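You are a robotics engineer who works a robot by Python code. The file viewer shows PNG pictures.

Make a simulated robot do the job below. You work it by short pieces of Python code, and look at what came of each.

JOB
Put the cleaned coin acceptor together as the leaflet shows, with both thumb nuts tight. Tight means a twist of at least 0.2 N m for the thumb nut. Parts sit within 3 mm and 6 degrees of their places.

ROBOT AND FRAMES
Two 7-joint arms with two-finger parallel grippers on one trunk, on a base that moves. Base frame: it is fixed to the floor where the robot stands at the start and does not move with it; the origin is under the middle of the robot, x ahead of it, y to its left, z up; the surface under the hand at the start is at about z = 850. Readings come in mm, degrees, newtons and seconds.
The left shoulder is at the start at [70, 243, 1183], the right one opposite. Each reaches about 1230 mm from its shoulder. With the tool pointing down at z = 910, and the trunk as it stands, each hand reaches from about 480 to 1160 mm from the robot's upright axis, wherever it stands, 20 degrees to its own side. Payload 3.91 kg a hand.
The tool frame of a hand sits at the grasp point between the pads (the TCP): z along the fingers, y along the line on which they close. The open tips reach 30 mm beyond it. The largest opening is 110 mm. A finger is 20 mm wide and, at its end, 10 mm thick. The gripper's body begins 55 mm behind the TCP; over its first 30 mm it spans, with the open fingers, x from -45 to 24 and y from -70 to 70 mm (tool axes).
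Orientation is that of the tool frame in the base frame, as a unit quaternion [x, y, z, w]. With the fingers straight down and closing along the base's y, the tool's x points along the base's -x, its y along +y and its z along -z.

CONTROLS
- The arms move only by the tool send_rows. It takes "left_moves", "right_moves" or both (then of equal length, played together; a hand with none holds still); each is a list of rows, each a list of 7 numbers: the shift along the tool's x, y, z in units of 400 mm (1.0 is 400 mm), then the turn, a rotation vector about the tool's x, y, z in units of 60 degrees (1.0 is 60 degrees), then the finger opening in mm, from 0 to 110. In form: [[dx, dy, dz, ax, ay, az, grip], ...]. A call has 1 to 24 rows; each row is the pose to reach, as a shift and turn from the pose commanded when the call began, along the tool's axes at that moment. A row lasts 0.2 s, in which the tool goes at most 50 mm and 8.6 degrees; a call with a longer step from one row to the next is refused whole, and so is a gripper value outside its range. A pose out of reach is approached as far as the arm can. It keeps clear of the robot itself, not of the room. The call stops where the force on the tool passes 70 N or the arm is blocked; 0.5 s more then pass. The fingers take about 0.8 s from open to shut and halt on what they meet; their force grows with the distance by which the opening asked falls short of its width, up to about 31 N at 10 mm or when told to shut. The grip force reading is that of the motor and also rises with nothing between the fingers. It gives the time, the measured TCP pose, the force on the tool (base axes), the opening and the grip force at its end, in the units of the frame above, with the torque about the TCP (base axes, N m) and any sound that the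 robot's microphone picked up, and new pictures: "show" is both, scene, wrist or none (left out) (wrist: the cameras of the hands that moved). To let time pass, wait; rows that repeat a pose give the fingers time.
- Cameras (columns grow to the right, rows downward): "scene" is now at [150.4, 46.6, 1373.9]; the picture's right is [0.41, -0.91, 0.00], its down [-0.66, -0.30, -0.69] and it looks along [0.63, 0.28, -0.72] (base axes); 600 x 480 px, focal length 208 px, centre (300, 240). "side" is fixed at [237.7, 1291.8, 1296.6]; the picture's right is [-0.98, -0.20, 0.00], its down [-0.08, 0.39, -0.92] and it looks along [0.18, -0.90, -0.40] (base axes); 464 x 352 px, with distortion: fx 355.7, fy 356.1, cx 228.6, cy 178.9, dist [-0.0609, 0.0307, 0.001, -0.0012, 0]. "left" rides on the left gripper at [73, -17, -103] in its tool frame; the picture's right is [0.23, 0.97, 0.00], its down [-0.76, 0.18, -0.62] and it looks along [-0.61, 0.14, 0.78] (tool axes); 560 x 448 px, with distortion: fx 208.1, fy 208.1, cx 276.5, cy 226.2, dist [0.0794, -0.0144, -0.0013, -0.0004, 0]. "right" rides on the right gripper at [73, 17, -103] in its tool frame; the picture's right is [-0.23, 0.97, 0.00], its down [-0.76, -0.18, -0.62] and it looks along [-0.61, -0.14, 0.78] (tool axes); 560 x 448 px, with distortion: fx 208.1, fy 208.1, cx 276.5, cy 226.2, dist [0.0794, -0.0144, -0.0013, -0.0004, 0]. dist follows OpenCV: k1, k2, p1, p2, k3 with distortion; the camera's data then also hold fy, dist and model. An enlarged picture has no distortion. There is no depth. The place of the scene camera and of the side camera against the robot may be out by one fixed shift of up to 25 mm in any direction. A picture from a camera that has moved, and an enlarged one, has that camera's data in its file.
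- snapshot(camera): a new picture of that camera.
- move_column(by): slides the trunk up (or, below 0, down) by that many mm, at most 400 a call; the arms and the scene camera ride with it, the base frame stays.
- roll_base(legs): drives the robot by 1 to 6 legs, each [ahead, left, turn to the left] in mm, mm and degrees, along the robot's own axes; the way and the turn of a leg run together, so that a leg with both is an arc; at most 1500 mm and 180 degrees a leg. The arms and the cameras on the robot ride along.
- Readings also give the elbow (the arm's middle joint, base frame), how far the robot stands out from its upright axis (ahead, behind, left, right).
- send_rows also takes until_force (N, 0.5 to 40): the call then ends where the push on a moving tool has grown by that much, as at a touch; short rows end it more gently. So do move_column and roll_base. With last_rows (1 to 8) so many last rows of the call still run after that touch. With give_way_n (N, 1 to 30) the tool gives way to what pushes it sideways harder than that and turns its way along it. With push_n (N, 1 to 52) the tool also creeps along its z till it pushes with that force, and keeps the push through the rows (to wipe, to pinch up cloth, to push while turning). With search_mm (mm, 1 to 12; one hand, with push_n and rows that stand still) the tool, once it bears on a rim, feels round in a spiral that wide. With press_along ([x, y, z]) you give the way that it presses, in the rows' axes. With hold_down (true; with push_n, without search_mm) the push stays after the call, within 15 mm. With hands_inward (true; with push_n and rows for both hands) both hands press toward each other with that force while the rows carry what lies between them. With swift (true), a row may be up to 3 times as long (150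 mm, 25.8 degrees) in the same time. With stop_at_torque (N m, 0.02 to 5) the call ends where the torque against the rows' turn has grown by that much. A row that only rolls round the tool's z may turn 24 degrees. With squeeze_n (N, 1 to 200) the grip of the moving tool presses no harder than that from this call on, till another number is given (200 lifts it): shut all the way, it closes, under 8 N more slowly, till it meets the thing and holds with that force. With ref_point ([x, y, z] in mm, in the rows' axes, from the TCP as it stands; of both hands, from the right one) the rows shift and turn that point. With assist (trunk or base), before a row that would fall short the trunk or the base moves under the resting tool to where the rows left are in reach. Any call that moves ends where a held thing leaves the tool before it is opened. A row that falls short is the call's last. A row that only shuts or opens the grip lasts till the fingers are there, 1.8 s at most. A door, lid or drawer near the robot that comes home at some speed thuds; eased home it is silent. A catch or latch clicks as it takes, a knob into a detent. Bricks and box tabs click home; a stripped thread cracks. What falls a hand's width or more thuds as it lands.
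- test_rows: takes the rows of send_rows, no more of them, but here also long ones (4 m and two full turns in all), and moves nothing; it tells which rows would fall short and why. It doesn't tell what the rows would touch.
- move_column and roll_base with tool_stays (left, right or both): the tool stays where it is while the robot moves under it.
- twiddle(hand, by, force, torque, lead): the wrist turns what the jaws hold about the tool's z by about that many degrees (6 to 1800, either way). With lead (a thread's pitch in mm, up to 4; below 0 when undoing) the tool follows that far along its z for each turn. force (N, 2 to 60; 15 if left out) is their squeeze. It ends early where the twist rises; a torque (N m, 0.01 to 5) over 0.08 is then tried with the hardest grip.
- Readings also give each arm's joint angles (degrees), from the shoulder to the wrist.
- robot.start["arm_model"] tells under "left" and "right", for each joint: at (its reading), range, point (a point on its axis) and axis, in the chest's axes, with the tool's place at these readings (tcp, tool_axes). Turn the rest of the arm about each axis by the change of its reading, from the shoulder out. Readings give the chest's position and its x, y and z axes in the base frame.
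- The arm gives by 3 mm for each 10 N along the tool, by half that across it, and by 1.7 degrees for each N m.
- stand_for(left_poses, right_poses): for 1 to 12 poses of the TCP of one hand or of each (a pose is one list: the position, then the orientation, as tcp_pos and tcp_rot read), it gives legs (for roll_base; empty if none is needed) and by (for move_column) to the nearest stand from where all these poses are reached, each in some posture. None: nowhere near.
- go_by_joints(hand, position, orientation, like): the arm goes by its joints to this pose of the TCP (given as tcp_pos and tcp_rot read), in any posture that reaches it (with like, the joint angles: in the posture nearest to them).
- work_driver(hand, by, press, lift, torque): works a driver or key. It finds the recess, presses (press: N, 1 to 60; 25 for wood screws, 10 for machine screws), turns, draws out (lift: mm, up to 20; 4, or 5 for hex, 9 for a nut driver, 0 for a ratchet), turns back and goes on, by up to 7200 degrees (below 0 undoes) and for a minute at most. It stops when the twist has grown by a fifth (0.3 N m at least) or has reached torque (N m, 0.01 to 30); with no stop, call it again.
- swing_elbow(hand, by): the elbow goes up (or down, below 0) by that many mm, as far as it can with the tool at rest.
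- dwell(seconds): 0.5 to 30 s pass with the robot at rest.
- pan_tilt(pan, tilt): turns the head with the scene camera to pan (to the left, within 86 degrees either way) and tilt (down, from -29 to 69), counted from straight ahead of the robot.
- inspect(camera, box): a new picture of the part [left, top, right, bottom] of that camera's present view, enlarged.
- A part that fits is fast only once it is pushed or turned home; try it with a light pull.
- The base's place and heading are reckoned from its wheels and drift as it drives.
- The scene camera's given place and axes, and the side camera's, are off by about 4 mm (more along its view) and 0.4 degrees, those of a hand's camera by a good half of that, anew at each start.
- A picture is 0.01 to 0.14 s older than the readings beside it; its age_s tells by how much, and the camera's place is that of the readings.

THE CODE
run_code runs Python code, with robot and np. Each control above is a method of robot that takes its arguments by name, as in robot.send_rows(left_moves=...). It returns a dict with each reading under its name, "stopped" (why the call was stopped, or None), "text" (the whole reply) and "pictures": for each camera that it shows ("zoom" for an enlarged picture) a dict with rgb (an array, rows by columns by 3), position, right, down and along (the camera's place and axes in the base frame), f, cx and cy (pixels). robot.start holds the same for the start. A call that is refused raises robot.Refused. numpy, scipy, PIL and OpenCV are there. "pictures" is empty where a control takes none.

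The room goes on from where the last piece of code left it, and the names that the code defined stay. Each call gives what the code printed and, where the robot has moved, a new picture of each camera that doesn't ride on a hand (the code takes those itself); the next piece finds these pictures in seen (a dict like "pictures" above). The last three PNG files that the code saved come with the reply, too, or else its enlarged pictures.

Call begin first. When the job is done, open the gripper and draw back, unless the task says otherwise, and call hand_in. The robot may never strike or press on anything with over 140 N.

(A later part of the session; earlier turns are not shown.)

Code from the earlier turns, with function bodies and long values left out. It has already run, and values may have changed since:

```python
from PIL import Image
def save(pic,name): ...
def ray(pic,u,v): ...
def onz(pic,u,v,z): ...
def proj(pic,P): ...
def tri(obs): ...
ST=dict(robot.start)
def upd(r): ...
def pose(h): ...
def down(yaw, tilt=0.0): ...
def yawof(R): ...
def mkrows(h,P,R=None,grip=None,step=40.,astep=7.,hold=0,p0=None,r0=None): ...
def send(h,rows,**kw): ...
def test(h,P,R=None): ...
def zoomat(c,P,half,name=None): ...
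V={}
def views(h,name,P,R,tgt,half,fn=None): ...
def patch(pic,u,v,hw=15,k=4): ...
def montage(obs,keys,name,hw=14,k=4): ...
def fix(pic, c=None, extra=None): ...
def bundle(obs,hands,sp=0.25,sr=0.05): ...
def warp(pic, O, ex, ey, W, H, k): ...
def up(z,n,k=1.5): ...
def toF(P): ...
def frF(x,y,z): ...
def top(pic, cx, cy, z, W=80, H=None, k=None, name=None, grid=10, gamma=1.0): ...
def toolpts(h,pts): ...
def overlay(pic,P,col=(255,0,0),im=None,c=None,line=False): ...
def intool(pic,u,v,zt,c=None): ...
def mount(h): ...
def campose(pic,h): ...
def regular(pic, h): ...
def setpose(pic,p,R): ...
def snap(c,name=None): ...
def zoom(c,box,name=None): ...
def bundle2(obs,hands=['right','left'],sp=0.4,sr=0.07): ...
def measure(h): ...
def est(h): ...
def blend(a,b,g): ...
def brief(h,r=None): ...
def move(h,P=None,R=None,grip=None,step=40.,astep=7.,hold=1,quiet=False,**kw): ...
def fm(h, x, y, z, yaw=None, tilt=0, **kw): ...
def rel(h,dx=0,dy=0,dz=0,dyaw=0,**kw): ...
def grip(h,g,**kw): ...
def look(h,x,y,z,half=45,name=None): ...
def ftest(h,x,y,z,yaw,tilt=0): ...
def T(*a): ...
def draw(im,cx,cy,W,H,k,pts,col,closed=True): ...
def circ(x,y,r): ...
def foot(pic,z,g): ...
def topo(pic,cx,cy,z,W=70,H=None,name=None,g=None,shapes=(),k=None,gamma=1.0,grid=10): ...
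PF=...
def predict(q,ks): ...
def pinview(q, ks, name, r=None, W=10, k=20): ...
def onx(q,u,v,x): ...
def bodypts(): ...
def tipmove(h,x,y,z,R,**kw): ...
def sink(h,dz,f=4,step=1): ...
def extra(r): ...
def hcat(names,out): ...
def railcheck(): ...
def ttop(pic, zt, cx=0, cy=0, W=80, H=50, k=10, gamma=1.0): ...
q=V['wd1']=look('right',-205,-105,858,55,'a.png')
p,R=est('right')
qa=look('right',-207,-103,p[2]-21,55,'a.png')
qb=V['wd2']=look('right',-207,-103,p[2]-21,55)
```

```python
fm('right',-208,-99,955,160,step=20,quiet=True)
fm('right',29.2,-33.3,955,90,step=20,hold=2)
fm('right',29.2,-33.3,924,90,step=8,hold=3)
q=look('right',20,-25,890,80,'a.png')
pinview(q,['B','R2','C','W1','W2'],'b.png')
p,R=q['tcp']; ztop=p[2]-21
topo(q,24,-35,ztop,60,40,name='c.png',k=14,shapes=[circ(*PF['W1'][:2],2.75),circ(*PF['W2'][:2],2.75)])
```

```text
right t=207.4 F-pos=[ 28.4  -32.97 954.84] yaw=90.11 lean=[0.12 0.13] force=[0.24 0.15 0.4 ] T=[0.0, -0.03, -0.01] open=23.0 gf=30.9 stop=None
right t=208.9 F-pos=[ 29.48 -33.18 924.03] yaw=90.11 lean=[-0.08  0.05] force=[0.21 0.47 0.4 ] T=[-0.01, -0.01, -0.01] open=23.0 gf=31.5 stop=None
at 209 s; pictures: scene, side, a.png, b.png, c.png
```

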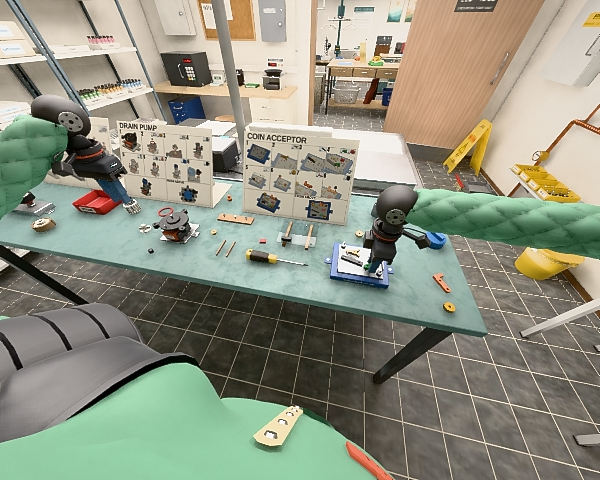

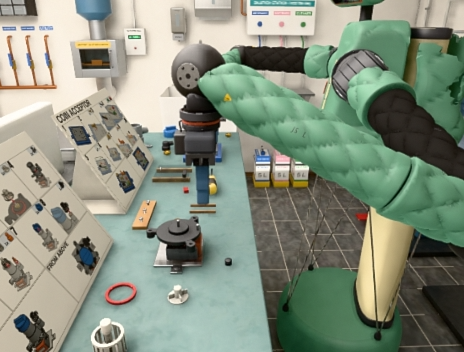

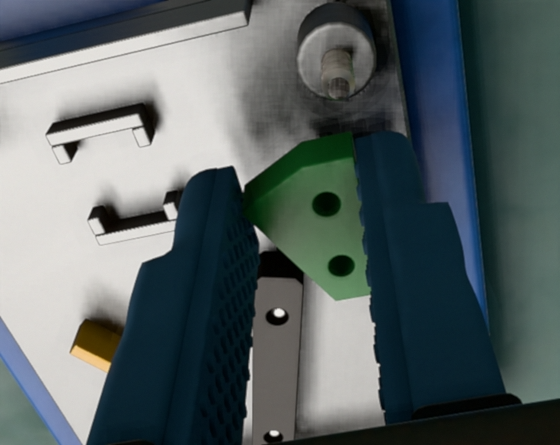

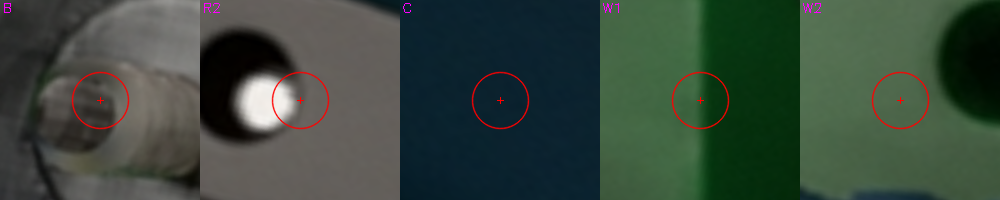

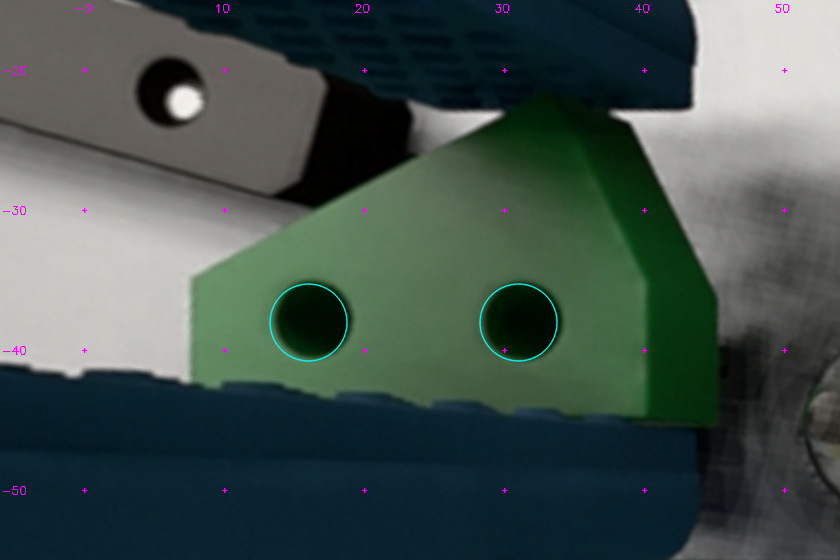

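```python
rel('right',-1.0,-0.45,-3,hold=2)
sink('right',14,f=5,step=0.7)
q=look('right',20,-25,890,80,'a.png')
```

```text
right t=209.6 F-pos=[ 28.75 -33.41 920.67] yaw=90.17 lean=[-0.12  0.1 ] force=[-0.13  0.34 -0.9 ] T=[0.0, 0.0, -0.03] open=23.0 gf=30.9 stop=None
  !! ['stopped in row 7 (right hand): the force on the tool changed by as much as was asked']
right t=211.9 F-pos=[ 28.23 -32.82 918.94] yaw=90.23 lean=[-0.1   0.11] force=[2.28 0.1  1.9 ] T=[-0.07, 0.01, 0.04] open=23.0 gf=30.6 stop=None
at 212 s; pictures: scene, side, a.png
```

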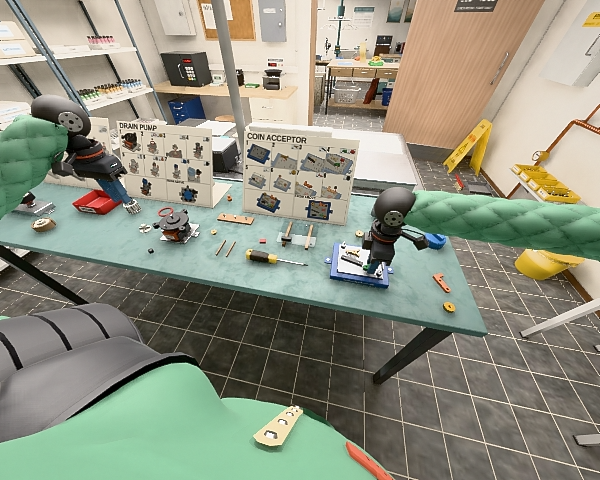

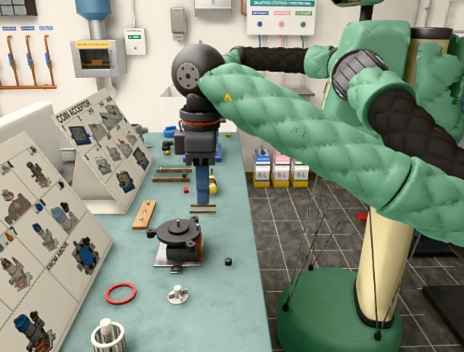

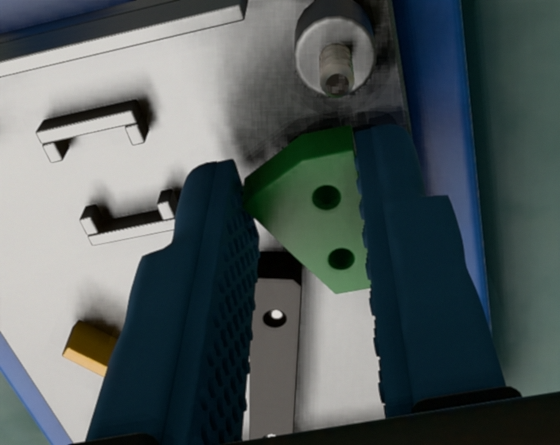

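```python
rel('right',0.8,0,0.3,hold=2)
sink('right',13,f=5,step=0.7)
q=look('right',20,-25,890,80,'a.png')
```

```text
right t=212.6 F-pos=[ 28.86 -32.86 919.19] yaw=90.23 lean=[-0.13  0.12] force=[-0.13 -1.51 -0.2 ] T=[-0.02, 0.05, -0.02] open=23.0 gf=30.7 stop=None
  !! ['stopped in row 8 (right hand): the force on the tool changed by as much as was asked']
right t=215.1 F-pos=[ 29.13 -33.13 914.74] yaw=90.24 lean=[-0.27  0.05] force=[ 0.91 -3.69 -1.3 ] T=[-0.04, 0.08, 0.08] open=23.0 gf=30.8 stop=None
at 215 s; pictures: scene, side, a.png
```

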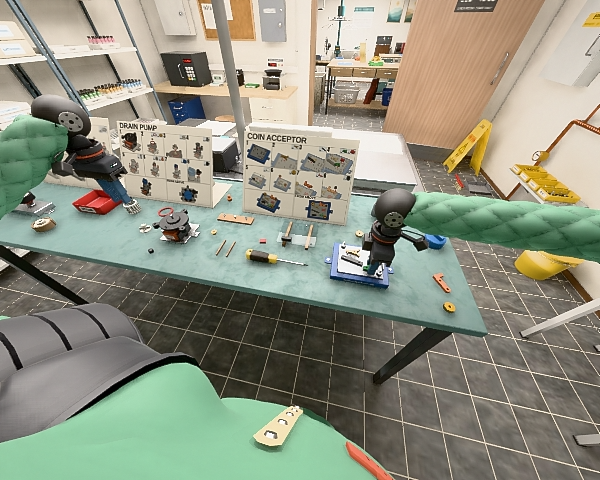

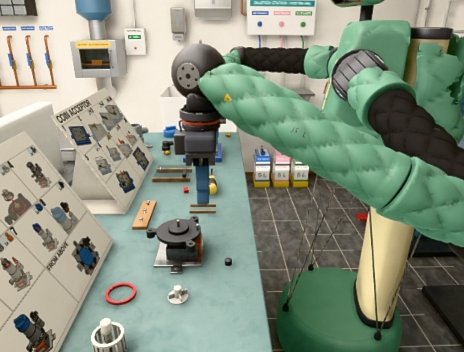

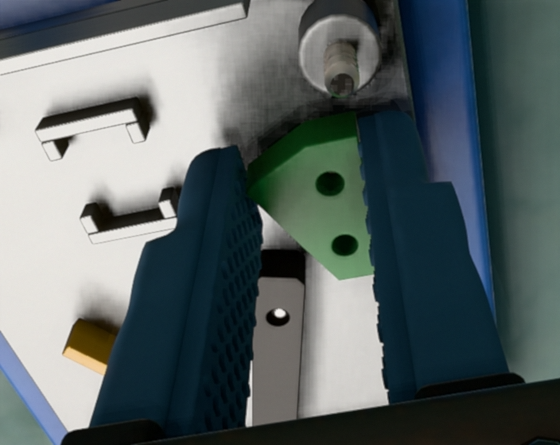

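```python
rel('right',0.15,-0.65,0,hold=2)
sink('right',8,f=6,step=0.7)
q=look('right',20,-25,890,80,'a.png')
```

```text
right t=215.8 F-pos=[ 29.07 -33.21 915.08] yaw=90.23 lean=[-0.23  0.07] force=[-0.3  -1.78 -0.5 ] T=[-0.01, 0.03, 0.03] open=23.0 gf=30.9 stop=None
  !! ['stopped in row 12 (right hand): the force on the tool changed by as much as was asked']
right t=219.3 F-pos=[ 28.8  -32.56 910.75] yaw=90.24 lean=[-0.2   0.02] force=[-1.2 -2.6  0.3] T=[0.01, 0.06, 0.0] open=23.0 gf=31.3 stop=None
at 219 s; pictures: scene, side, a.png
```

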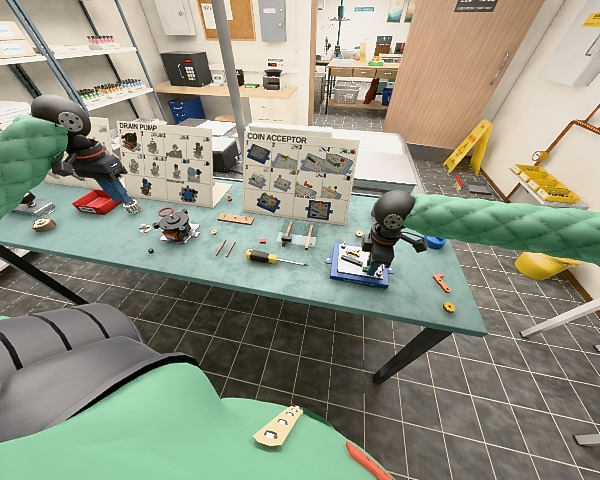

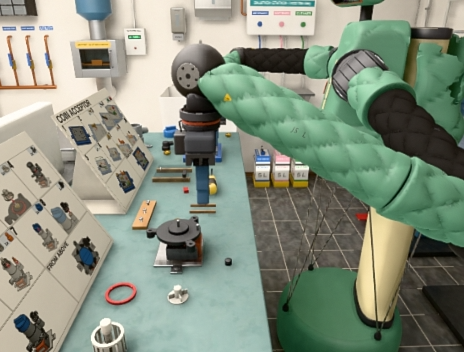

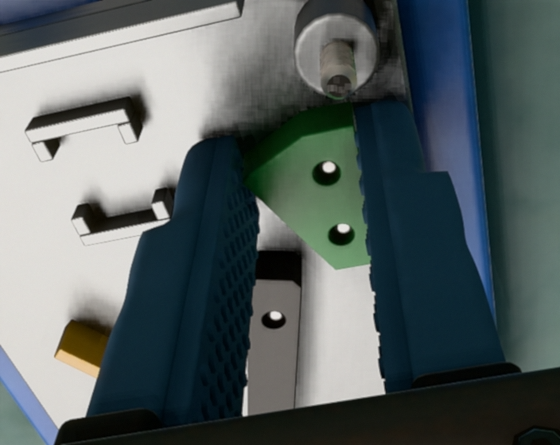

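```python
grip('right',29)
rel('right',0,0,22,step=4,quiet=True)
fm('right',25,8,935,90,grip=60,hold=3)
qa=V['pk0']=look('right',36,8,882,45,'a.png')
qw=look('right',24,-30,886,70)
pinview(qw,['W1','W2','R2','B'],'b.png')
a=topo(qa,36,8,883,44,k=14,shapes=[[(25,1),(47,1),(47,15),(25,15)]]); b=topo(V['r4'],36,8,883,44,k=14,shapes=[[(25,1),(47,1),(47,15),(25,15)]])
Image.fromarray(np.hstack([a,b])).save('c.png')
```

```text
right t=220.2 F-pos=[ 28.8  -32.56 910.75] yaw=90.24 lean=[-0.2   0.02] force=[-0.13 -0.59  0.4 ] T=[0.02, 0.01, -0.02] open=28.7 gf=0.1 stop=None
right t=223.1 F-pos=[ 24.76   7.9  934.36] yaw=89.89 lean=[0.12 0.12] force=[-0.08 -0.8  -0.4 ] T=[-0.01, -0.03, -0.02] open=59.9 gf=0.1 stop=None
at 223 s; pictures: scene, side, a.png, b.png, c.png
```

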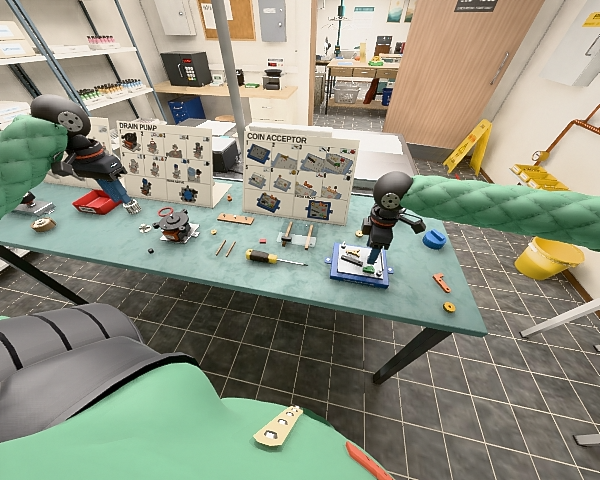

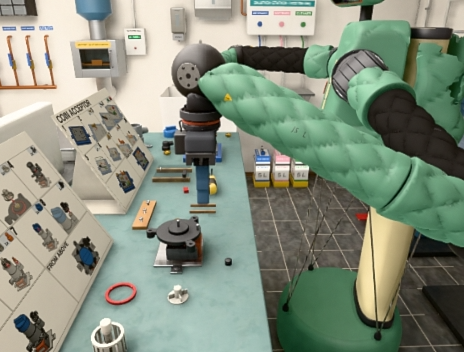

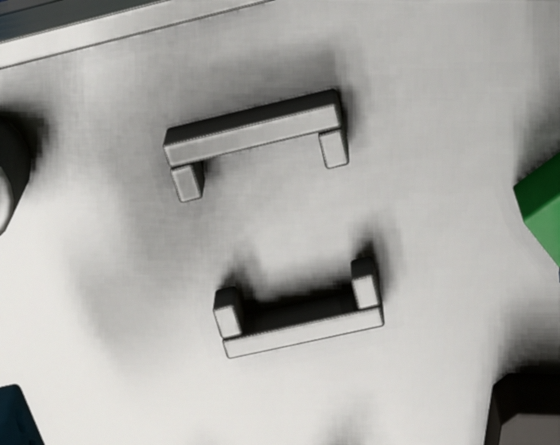

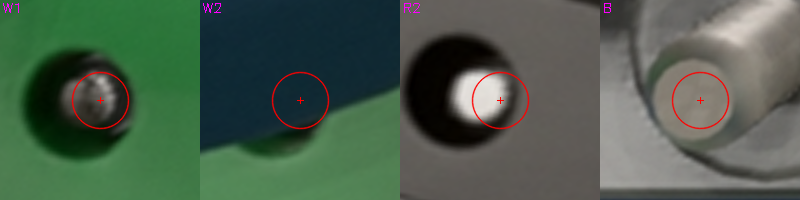

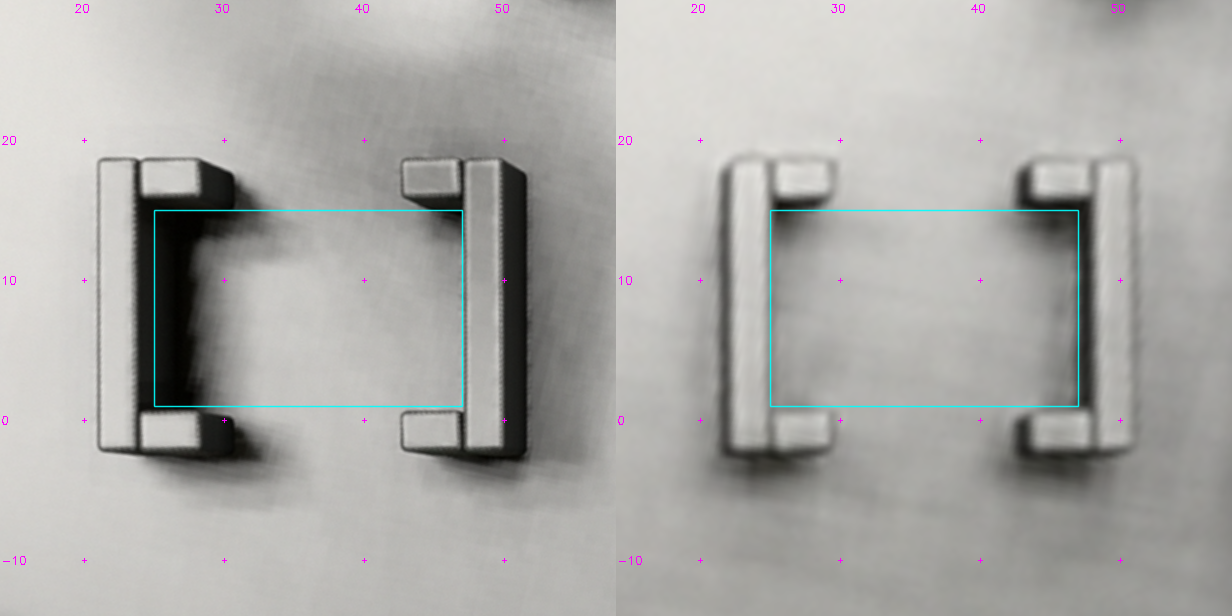

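```python
fm('right',25,8,965,90,grip=24,quiet=True)
fm('right',-332,36,965,101.7,quiet=True)
fm('right',-332,36,905,101.7,step=15,hold=3)
q=V['mg1']=look('right',-332,36,858,50,'a.png')
topo(q,-332,36,860,50,name='b.png',g=24)
```

```text
right t=227.8 F-pos=[-332.11   35.97  904.48] yaw=101.74 lean=[ 0.09 -0.07] force=[ 0.38  1.25 -0.4 ] T=[0.0, 0.02, -0.03] open=24.0 gf=0.1 stop=None
at 228 s; pictures: scene, side, a.png, b.png
```

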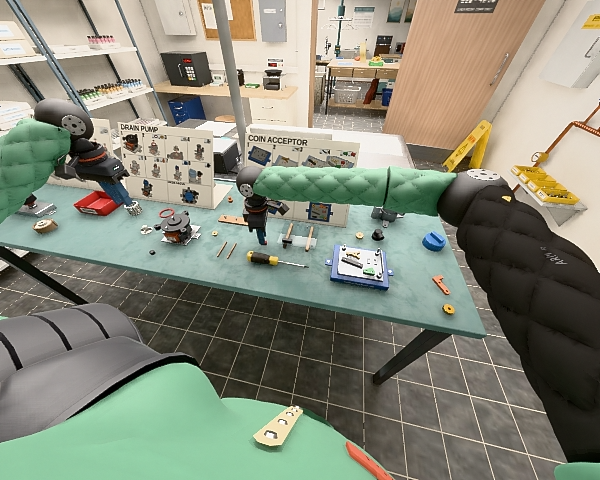

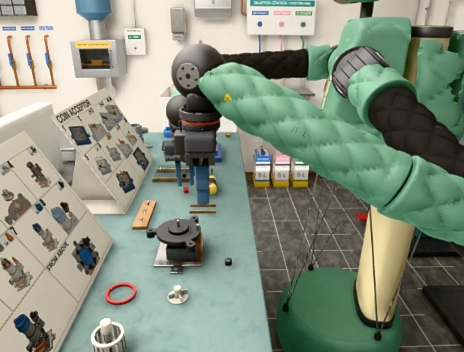

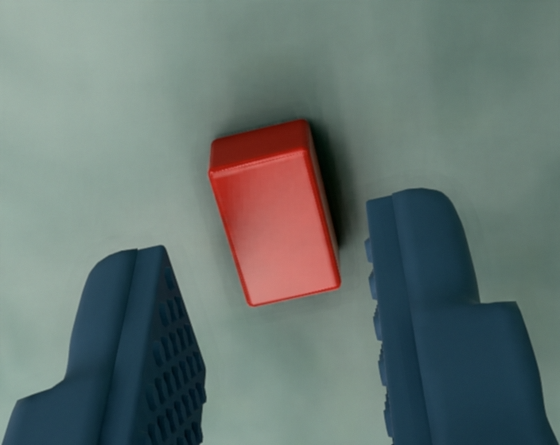

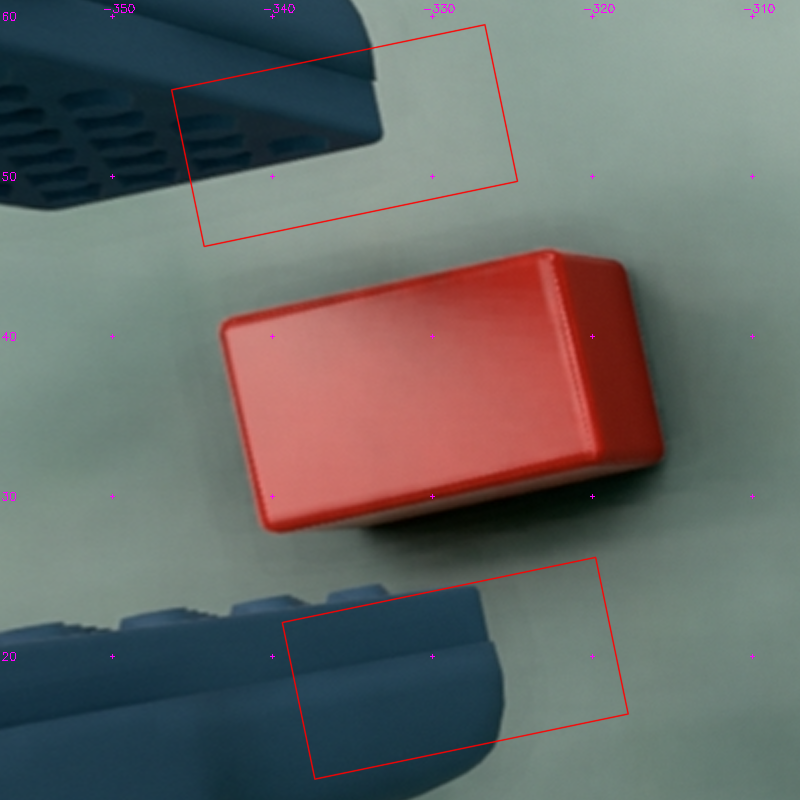

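```python
fm('right',-331.2,36.5,893,102.2,step=8,quiet=True)
fm('right',-331.2,36.5,884.6,102.2,step=3,hold=2,until_force=4)
grip('right',0)
rel('right',0,0,8,step=4)
p,R=est('right'); qa=look('right',-331,36,p[2]-24,50,'a.png')
upd(robot.dwell(seconds=4)); brief('right')
qb=V['mg2']=look('right',-331,36,p[2]-24,50)
Image.fromarray(np.vstack([ttop(qa,24.3,W=50,H=26,k=14),ttop(qb,24.3,W=50,H=26,k=14)])).save('b.png')
```

```text
right t=229.8 F-pos=[-331.25   35.56  884.7 ] yaw=102.23 lean=[0.05 0.11] force=[ 0.08 -0.12  0.4 ] T=[0.01, 0.04, 0.0] open=24.0 gf=0.0 stop=None
right t=230.8 F-pos=[-331.25   35.56  884.7 ] yaw=102.23 lean=[0.05 0.11] force=[ 0.2  -0.04  2.3 ] T=[0.03, -0.02, 0.01] open=12.7 gf=30.8 stop=None
right t=231.7 F-pos=[-331.38   35.71  892.25] yaw=102.25 lean=[-0.02  0.09] force=[1.18 0.25 0.1 ] T=[0.0, -0.01, 0.01] open=12.7 gf=31.0 stop=None
right t=235.7 F-pos=[-331.38   35.71  892.25] yaw=102.25 lean=[-0.02  0.09] force=[-0.15 -0.68 -0.3 ] T=[0.01, 0.0, -0.02] open=12.7 gf=30.9 stop=None
at 236 s; pictures: scene, side, a.png, b.png
```

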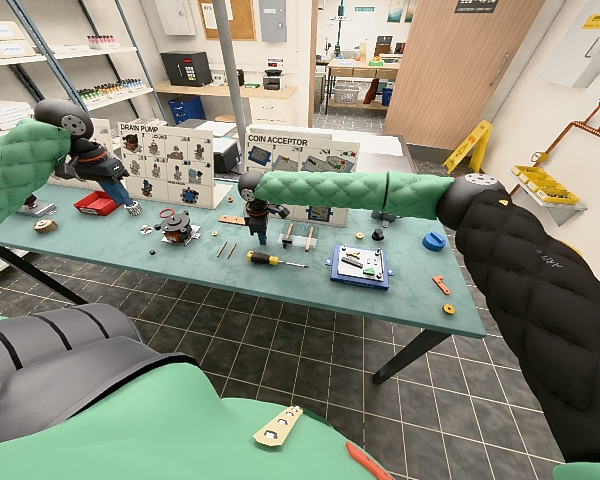

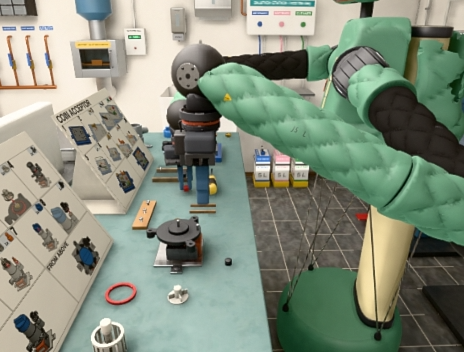

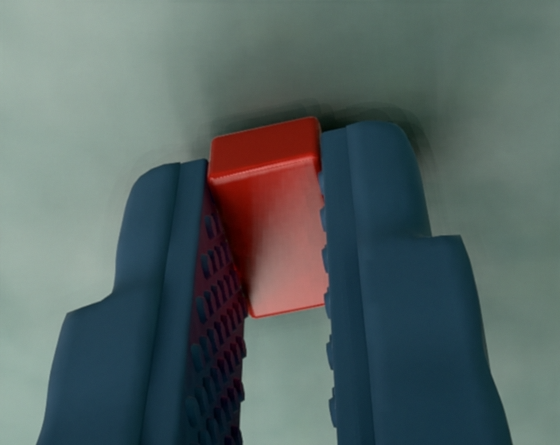

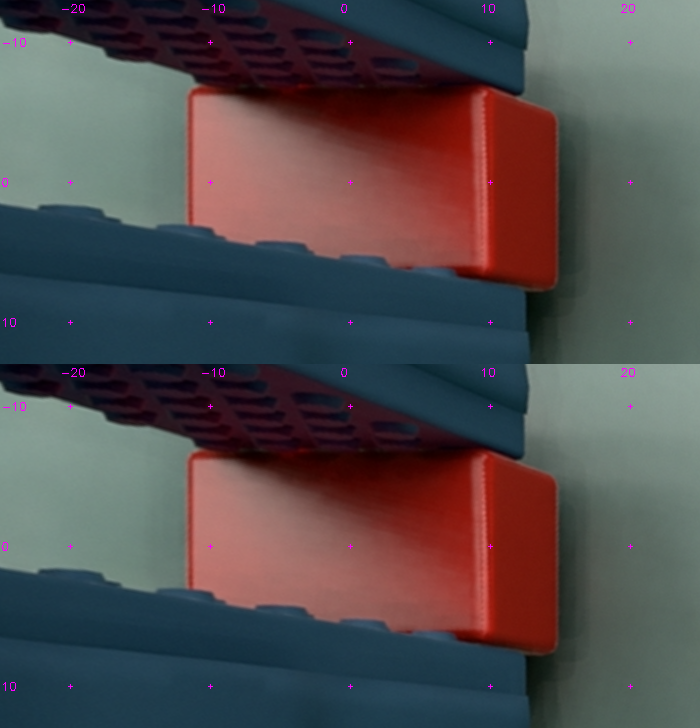

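```python
fm('right',-331,36,960,102,step=20,quiet=True)
fm('right',36.6,8,960,90,step=25,hold=2,quiet=True)
fm('right',36.6,8,928,90,step=10,hold=2,quiet=True)
fm('right',36.6,8,920,90,step=2,hold=2,until_force=3)
def magview():
    q=look('right',40,8,884,40,'a.png'); p,R=q['tcp']
    mb=toF(p+R.apply([[-11.65,-7,34.7],[10.35,-7,34.7],[10.35,7,34.7],[-11.65,7,34.7]]))[:,:2]
    topo(q,40,8,883,44,k=18,shapes=[mb],name='b.png',gamma=0.8); print(mb)
magview()
```

```text
right t=243.5 F-pos=[ 37.01   8.08 919.96] yaw=89.94 lean=[-0.   -0.01] force=[ 0.95 -0.32 -0.7 ] T=[0.0, 0.01, -0.01] open=12.7 gf=30.9 stop=None
[[25.37 15.09]
 [47.37 15.06]
 [47.36  1.06]
 [25.36  1.09]]
at 244 s; pictures: scene, side, a.png, b.png
```

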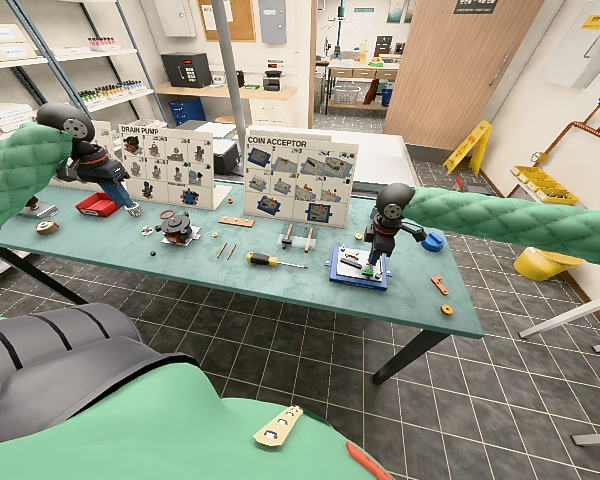

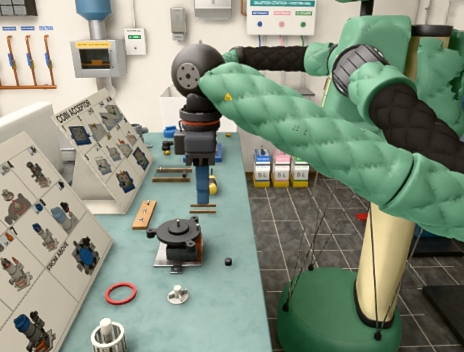

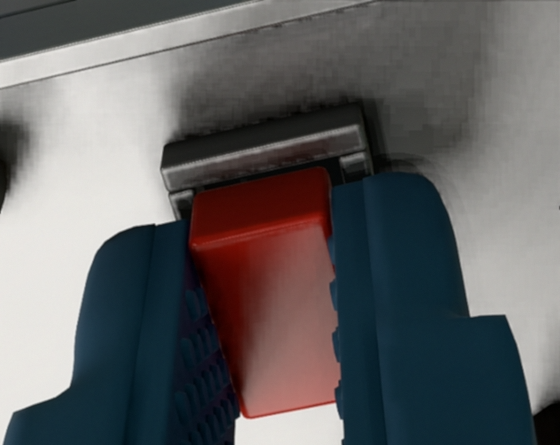

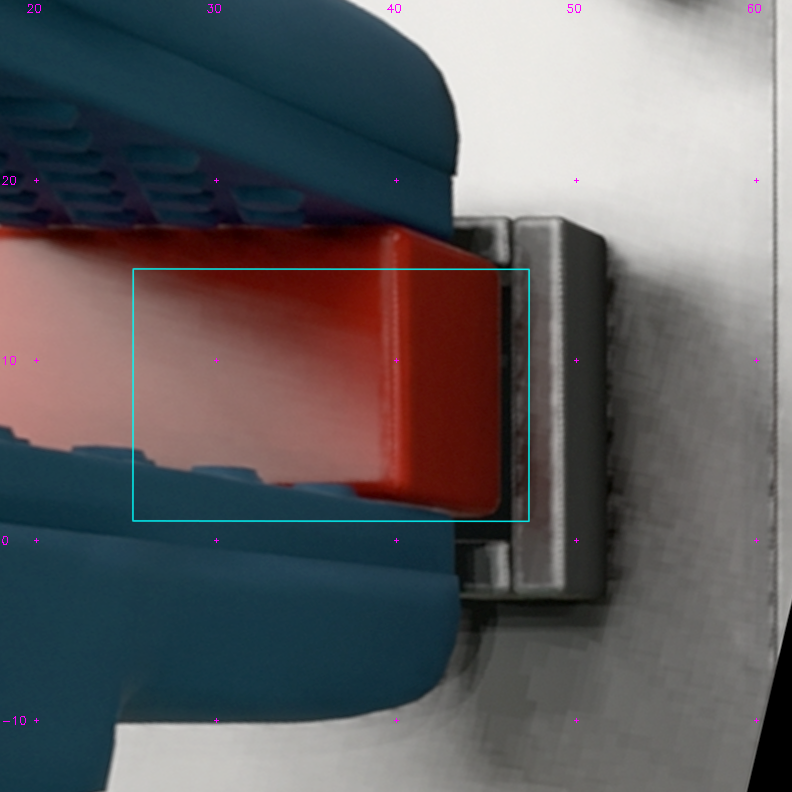

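```python
rel('right',-1.0,-0.4,0,hold=2,quiet=True)
sink('right',9,f=4,step=0.6)
magview()
```

```text
!! ['stopped in row 14 (right hand): the force on the tool changed by as much as was asked']
right t=248.1 F-pos=[ 35.63   8.49 914.66] yaw=89.87 lean=[ 0.06 -0.06] force=[ 3.11 -1.21  1.5 ] T=[-0.03, 0.01, 0.02] open=12.6 gf=31.3 stop=None
[[24.03 15.48]
 [46.03 15.43]
 [46.    1.43]
 [24.    1.48]]
at 248 s; pictures: scene, side, a.png, b.png
```

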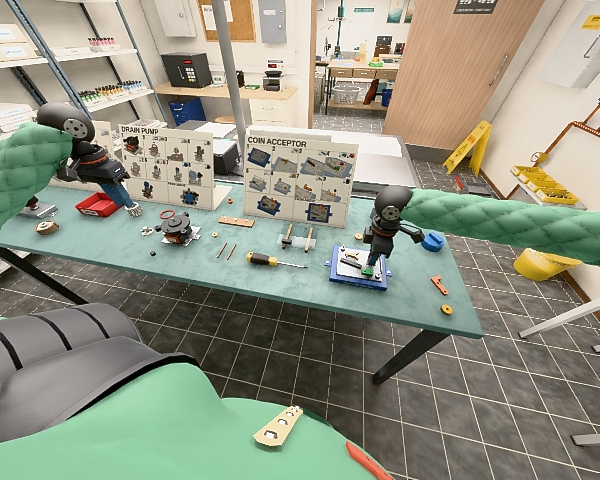

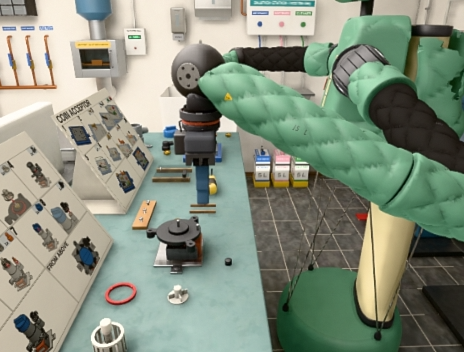

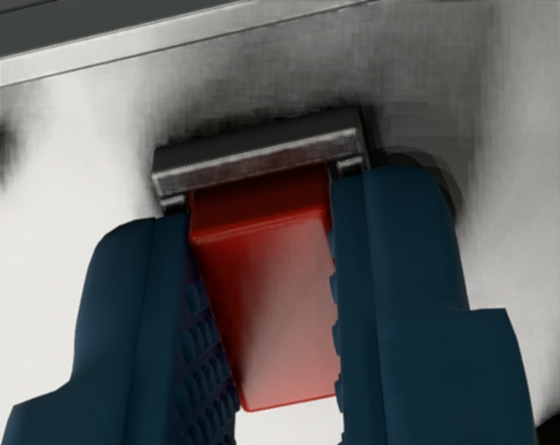

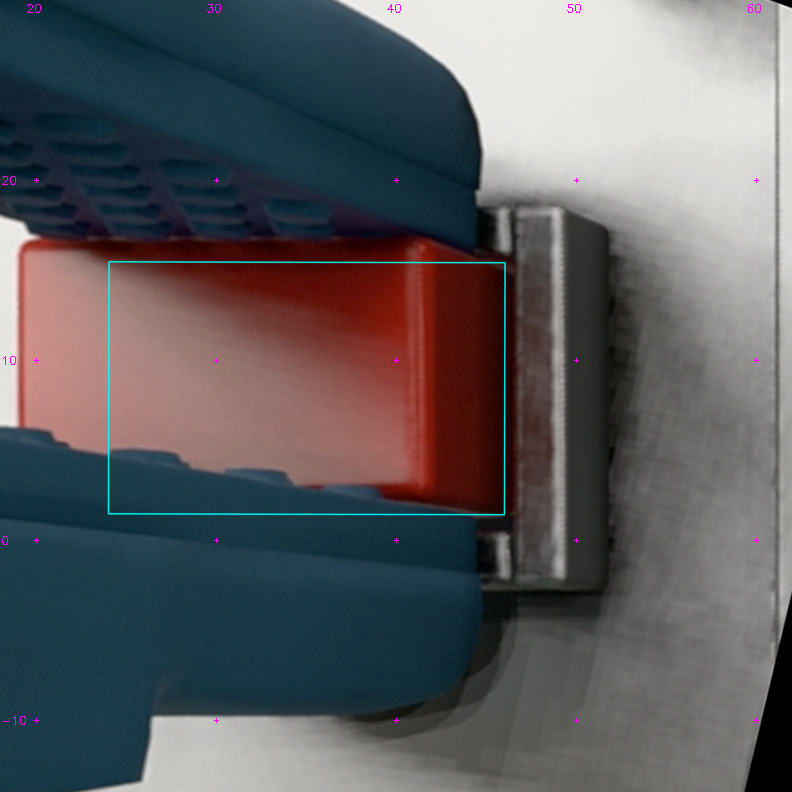

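```python
rel('right',0.6,-0.25,0,hold=2)
sink('right',4,f=4,step=0.5)
magview()
```

```text
right t=248.8 F-pos=[ 36.22   8.25 914.08] yaw=89.85 lean=[ 0.04 -0.03] force=[-0.55 -0.18 -0.2 ] T=[-0.01, 0.03, -0.01] open=12.7 gf=31.1 stop=None
  !! ['stopped in row 5 (right hand): the force on the tool changed by as much as was asked']
right t=250.8 F-pos=[ 37.93   7.26 913.95] yaw=89.86 lean=[ 0. -0.] force=[-0.38  1.93  1.6 ] T=[-0.02, -0.03, -0.01] open=12.7 gf=31.3 stop=None
[[26.3  14.29]
 [48.3  14.24]
 [48.27  0.24]
 [26.27  0.29]]
at 251 s; pictures: scene, side, a.png, b.png
```

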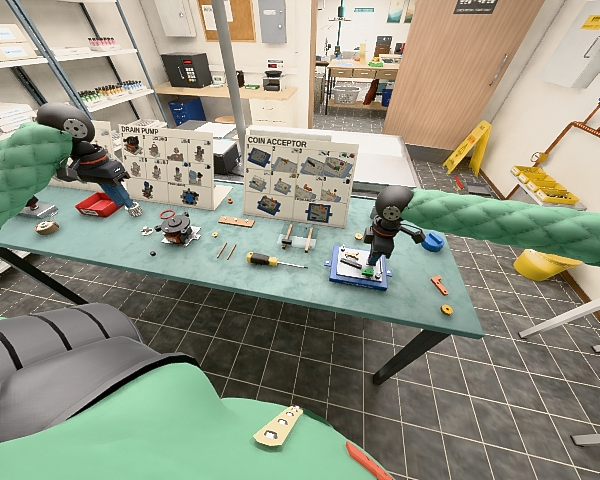

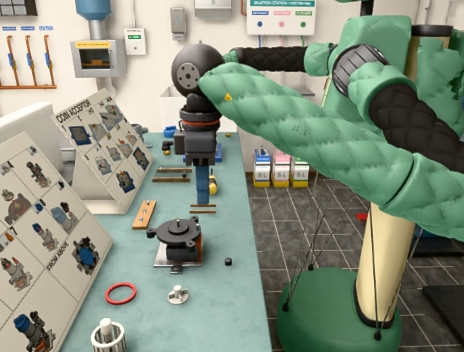

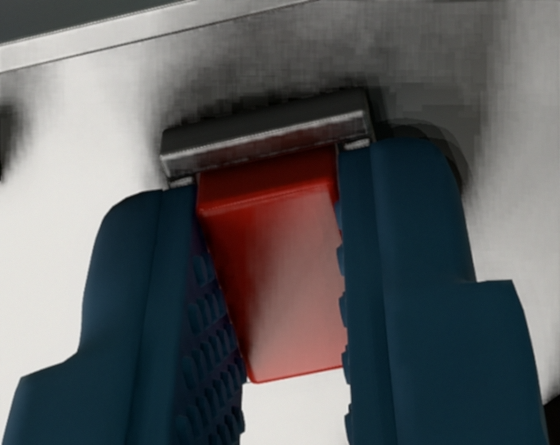

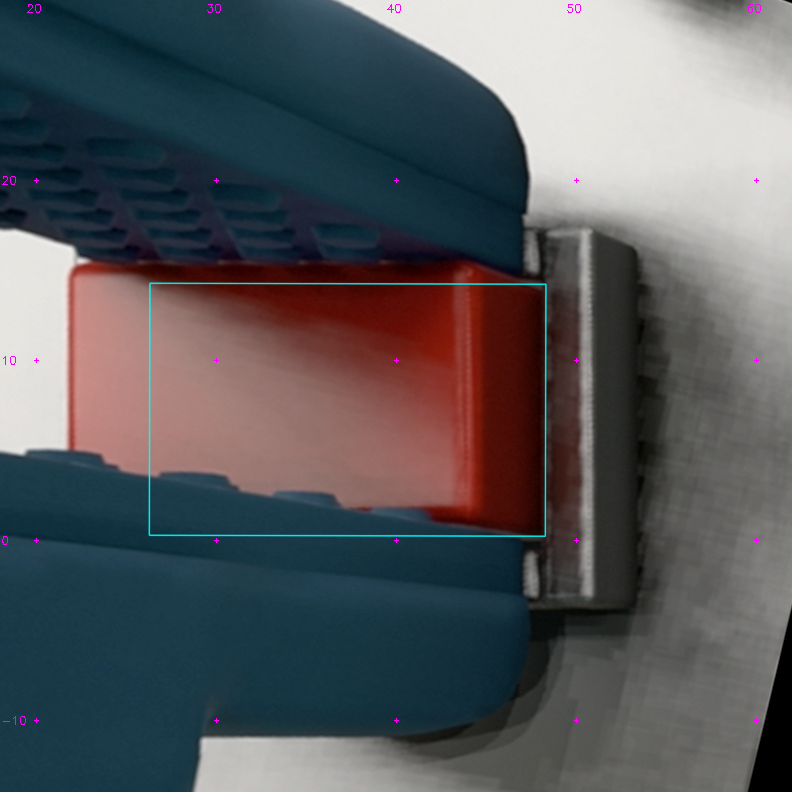

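```python
rel('right',0,0,0.4,quiet=True)
grip('right',19)
rel('right',0,0,20,step=4,quiet=True)
fm('right',10,0,975,20,grip=90,quiet=True,hold=3)
q=V['all4']=look('right',0,0,886,100,'a.png')
topo(q,0,0,888.5,140,120,name='b.png',shapes=[[(25,1),(47,1),(47,15),(25,15)],[(7,-45),(40,-45),(40,-35),(33,-21),(7,-35)],[(-20,22),(-46,22)]],k=6.5)
fm('right',0,-60,930,0,35,quiet=True,hold=3)
q=look('right',5,0,884,100); up(q,'c.png',2)
```

```text
right t=252.3 F-pos=[ 37.6    7.55 914.4 ] yaw=89.88 lean=[-0.05 -0.03] force=[0.33 0.54 0.  ] T=[0.01, -0.02, 0.01] open=18.9 gf=0.1 stop=None
at 259 s; pictures: scene, side, a.png, b.png, c.png
```

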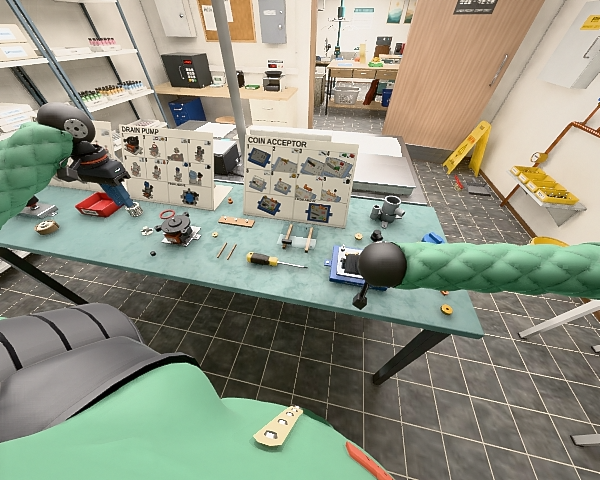

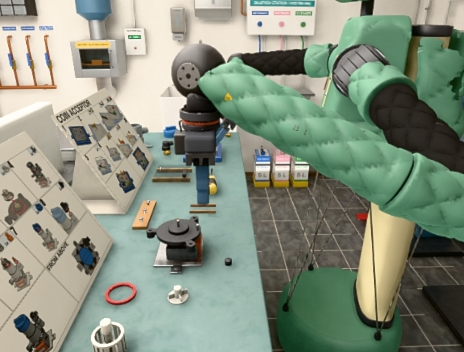

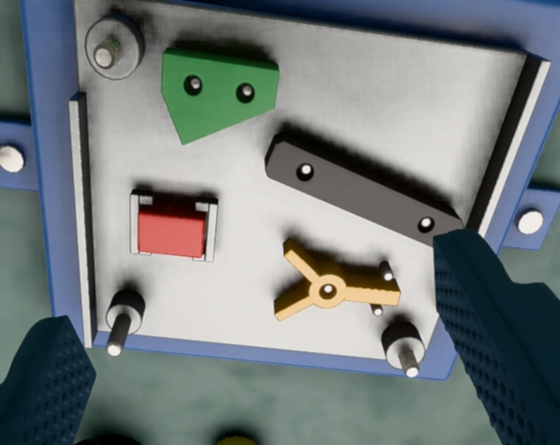

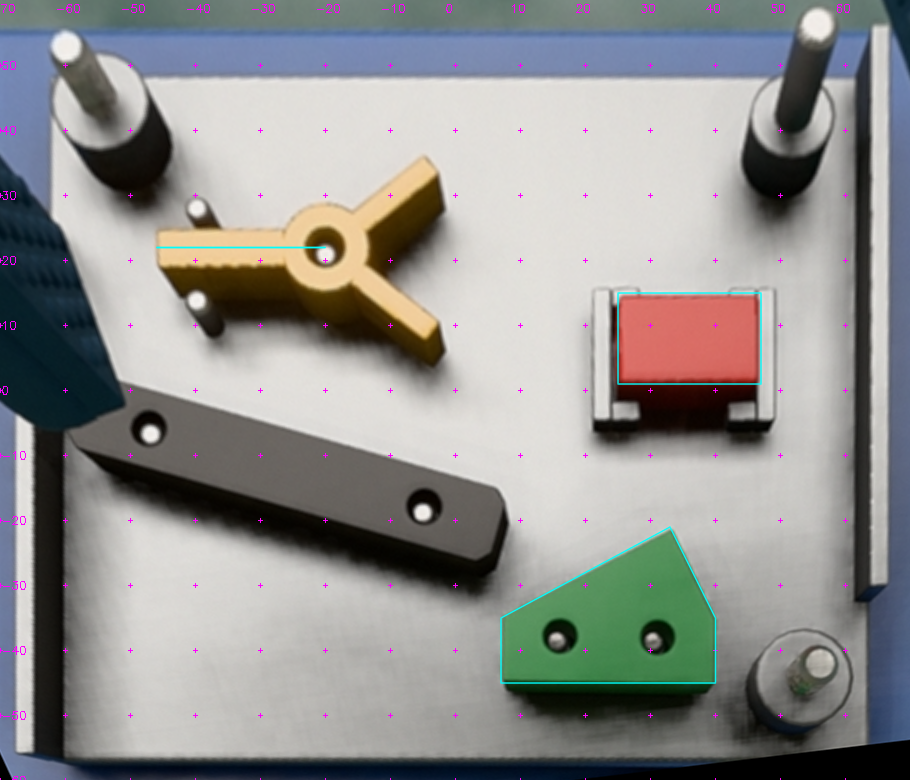

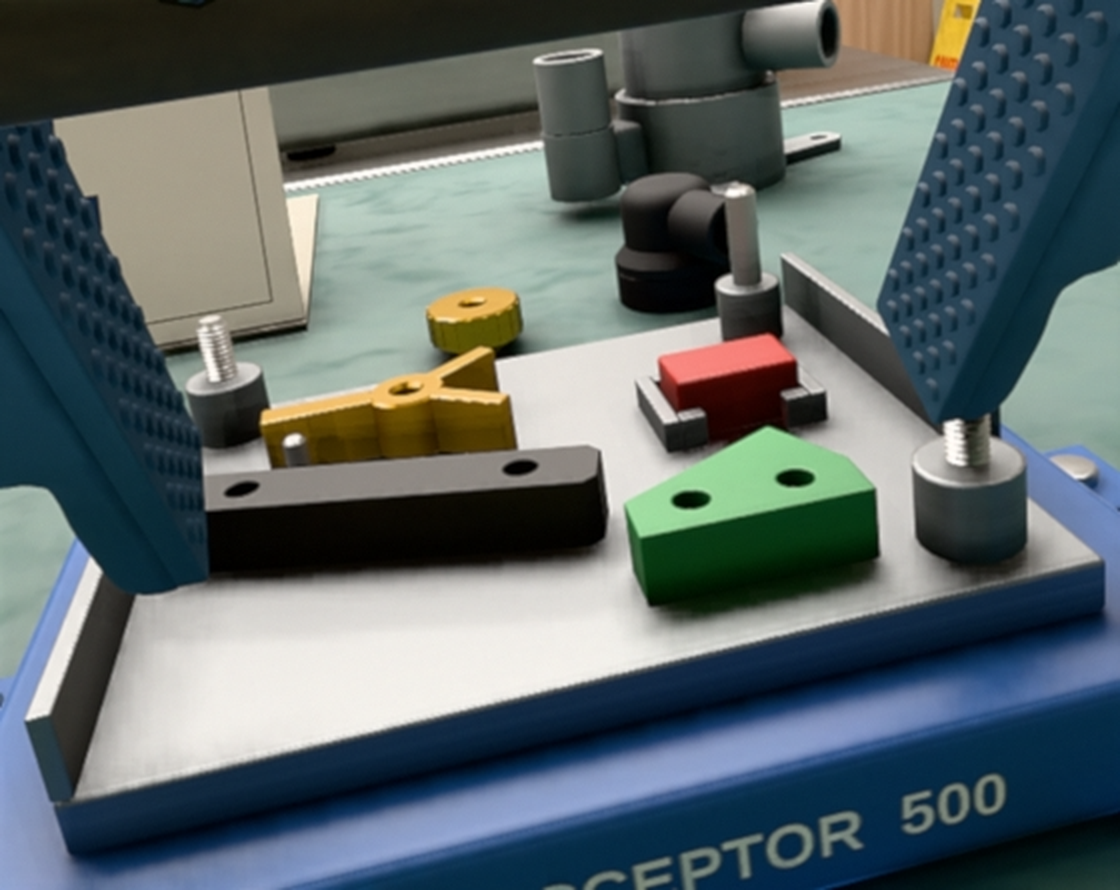

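```python
brief('right')
rel('right',0,-3,50,step=10)
fm('right',-220,70,985,90,grip=26)
fm('right',-235,70,940,90,hold=3)
q=V['cv1']=look('right',-215,85,866,130,'a.png')
topo(q,-215,90,864,160,140,name='b.png',k=6)
topo(V['cv0'],-215,90,864,160,140,name='c.png',k=6)
```

```text
right t=258.7 F-pos=[  0.5  -59.71 929.84] yaw=0.08 lean=[-0.02 32.87] force=[-0.91 -0.41  1.4 ] T=[-0.02, -0.05, 0.0] open=89.4 gf=0.1 stop=None
right t=260.6 F-pos=[  0.25 -62.37 979.57] yaw=0.16 lean=[-0.09 32.88] force=[ 0.19  0.37 -0.6 ] T=[-0.01, -0.03, 0.03] open=89.5 gf=0.2 stop=None
right t=264.0 F-pos=[-220.08   69.68  984.93] yaw=89.99 lean=[ 0.05 -0.02] force=[ 1.   -0.12 -0.4 ] T=[-0.02, -0.02, 0.0] open=25.5 gf=0.1 stop=None
right t=265.4 F-pos=[-235.39   69.75  940.26] yaw=89.98 lean=[ 0.07 -0.03] force=[0.24 0.15 0.2 ] T=[0.03, 0.01, -0.02] open=25.5 gf=0.0 stop=None
at 265 s; pictures: scene, side, a.png, b.png, c.png
```

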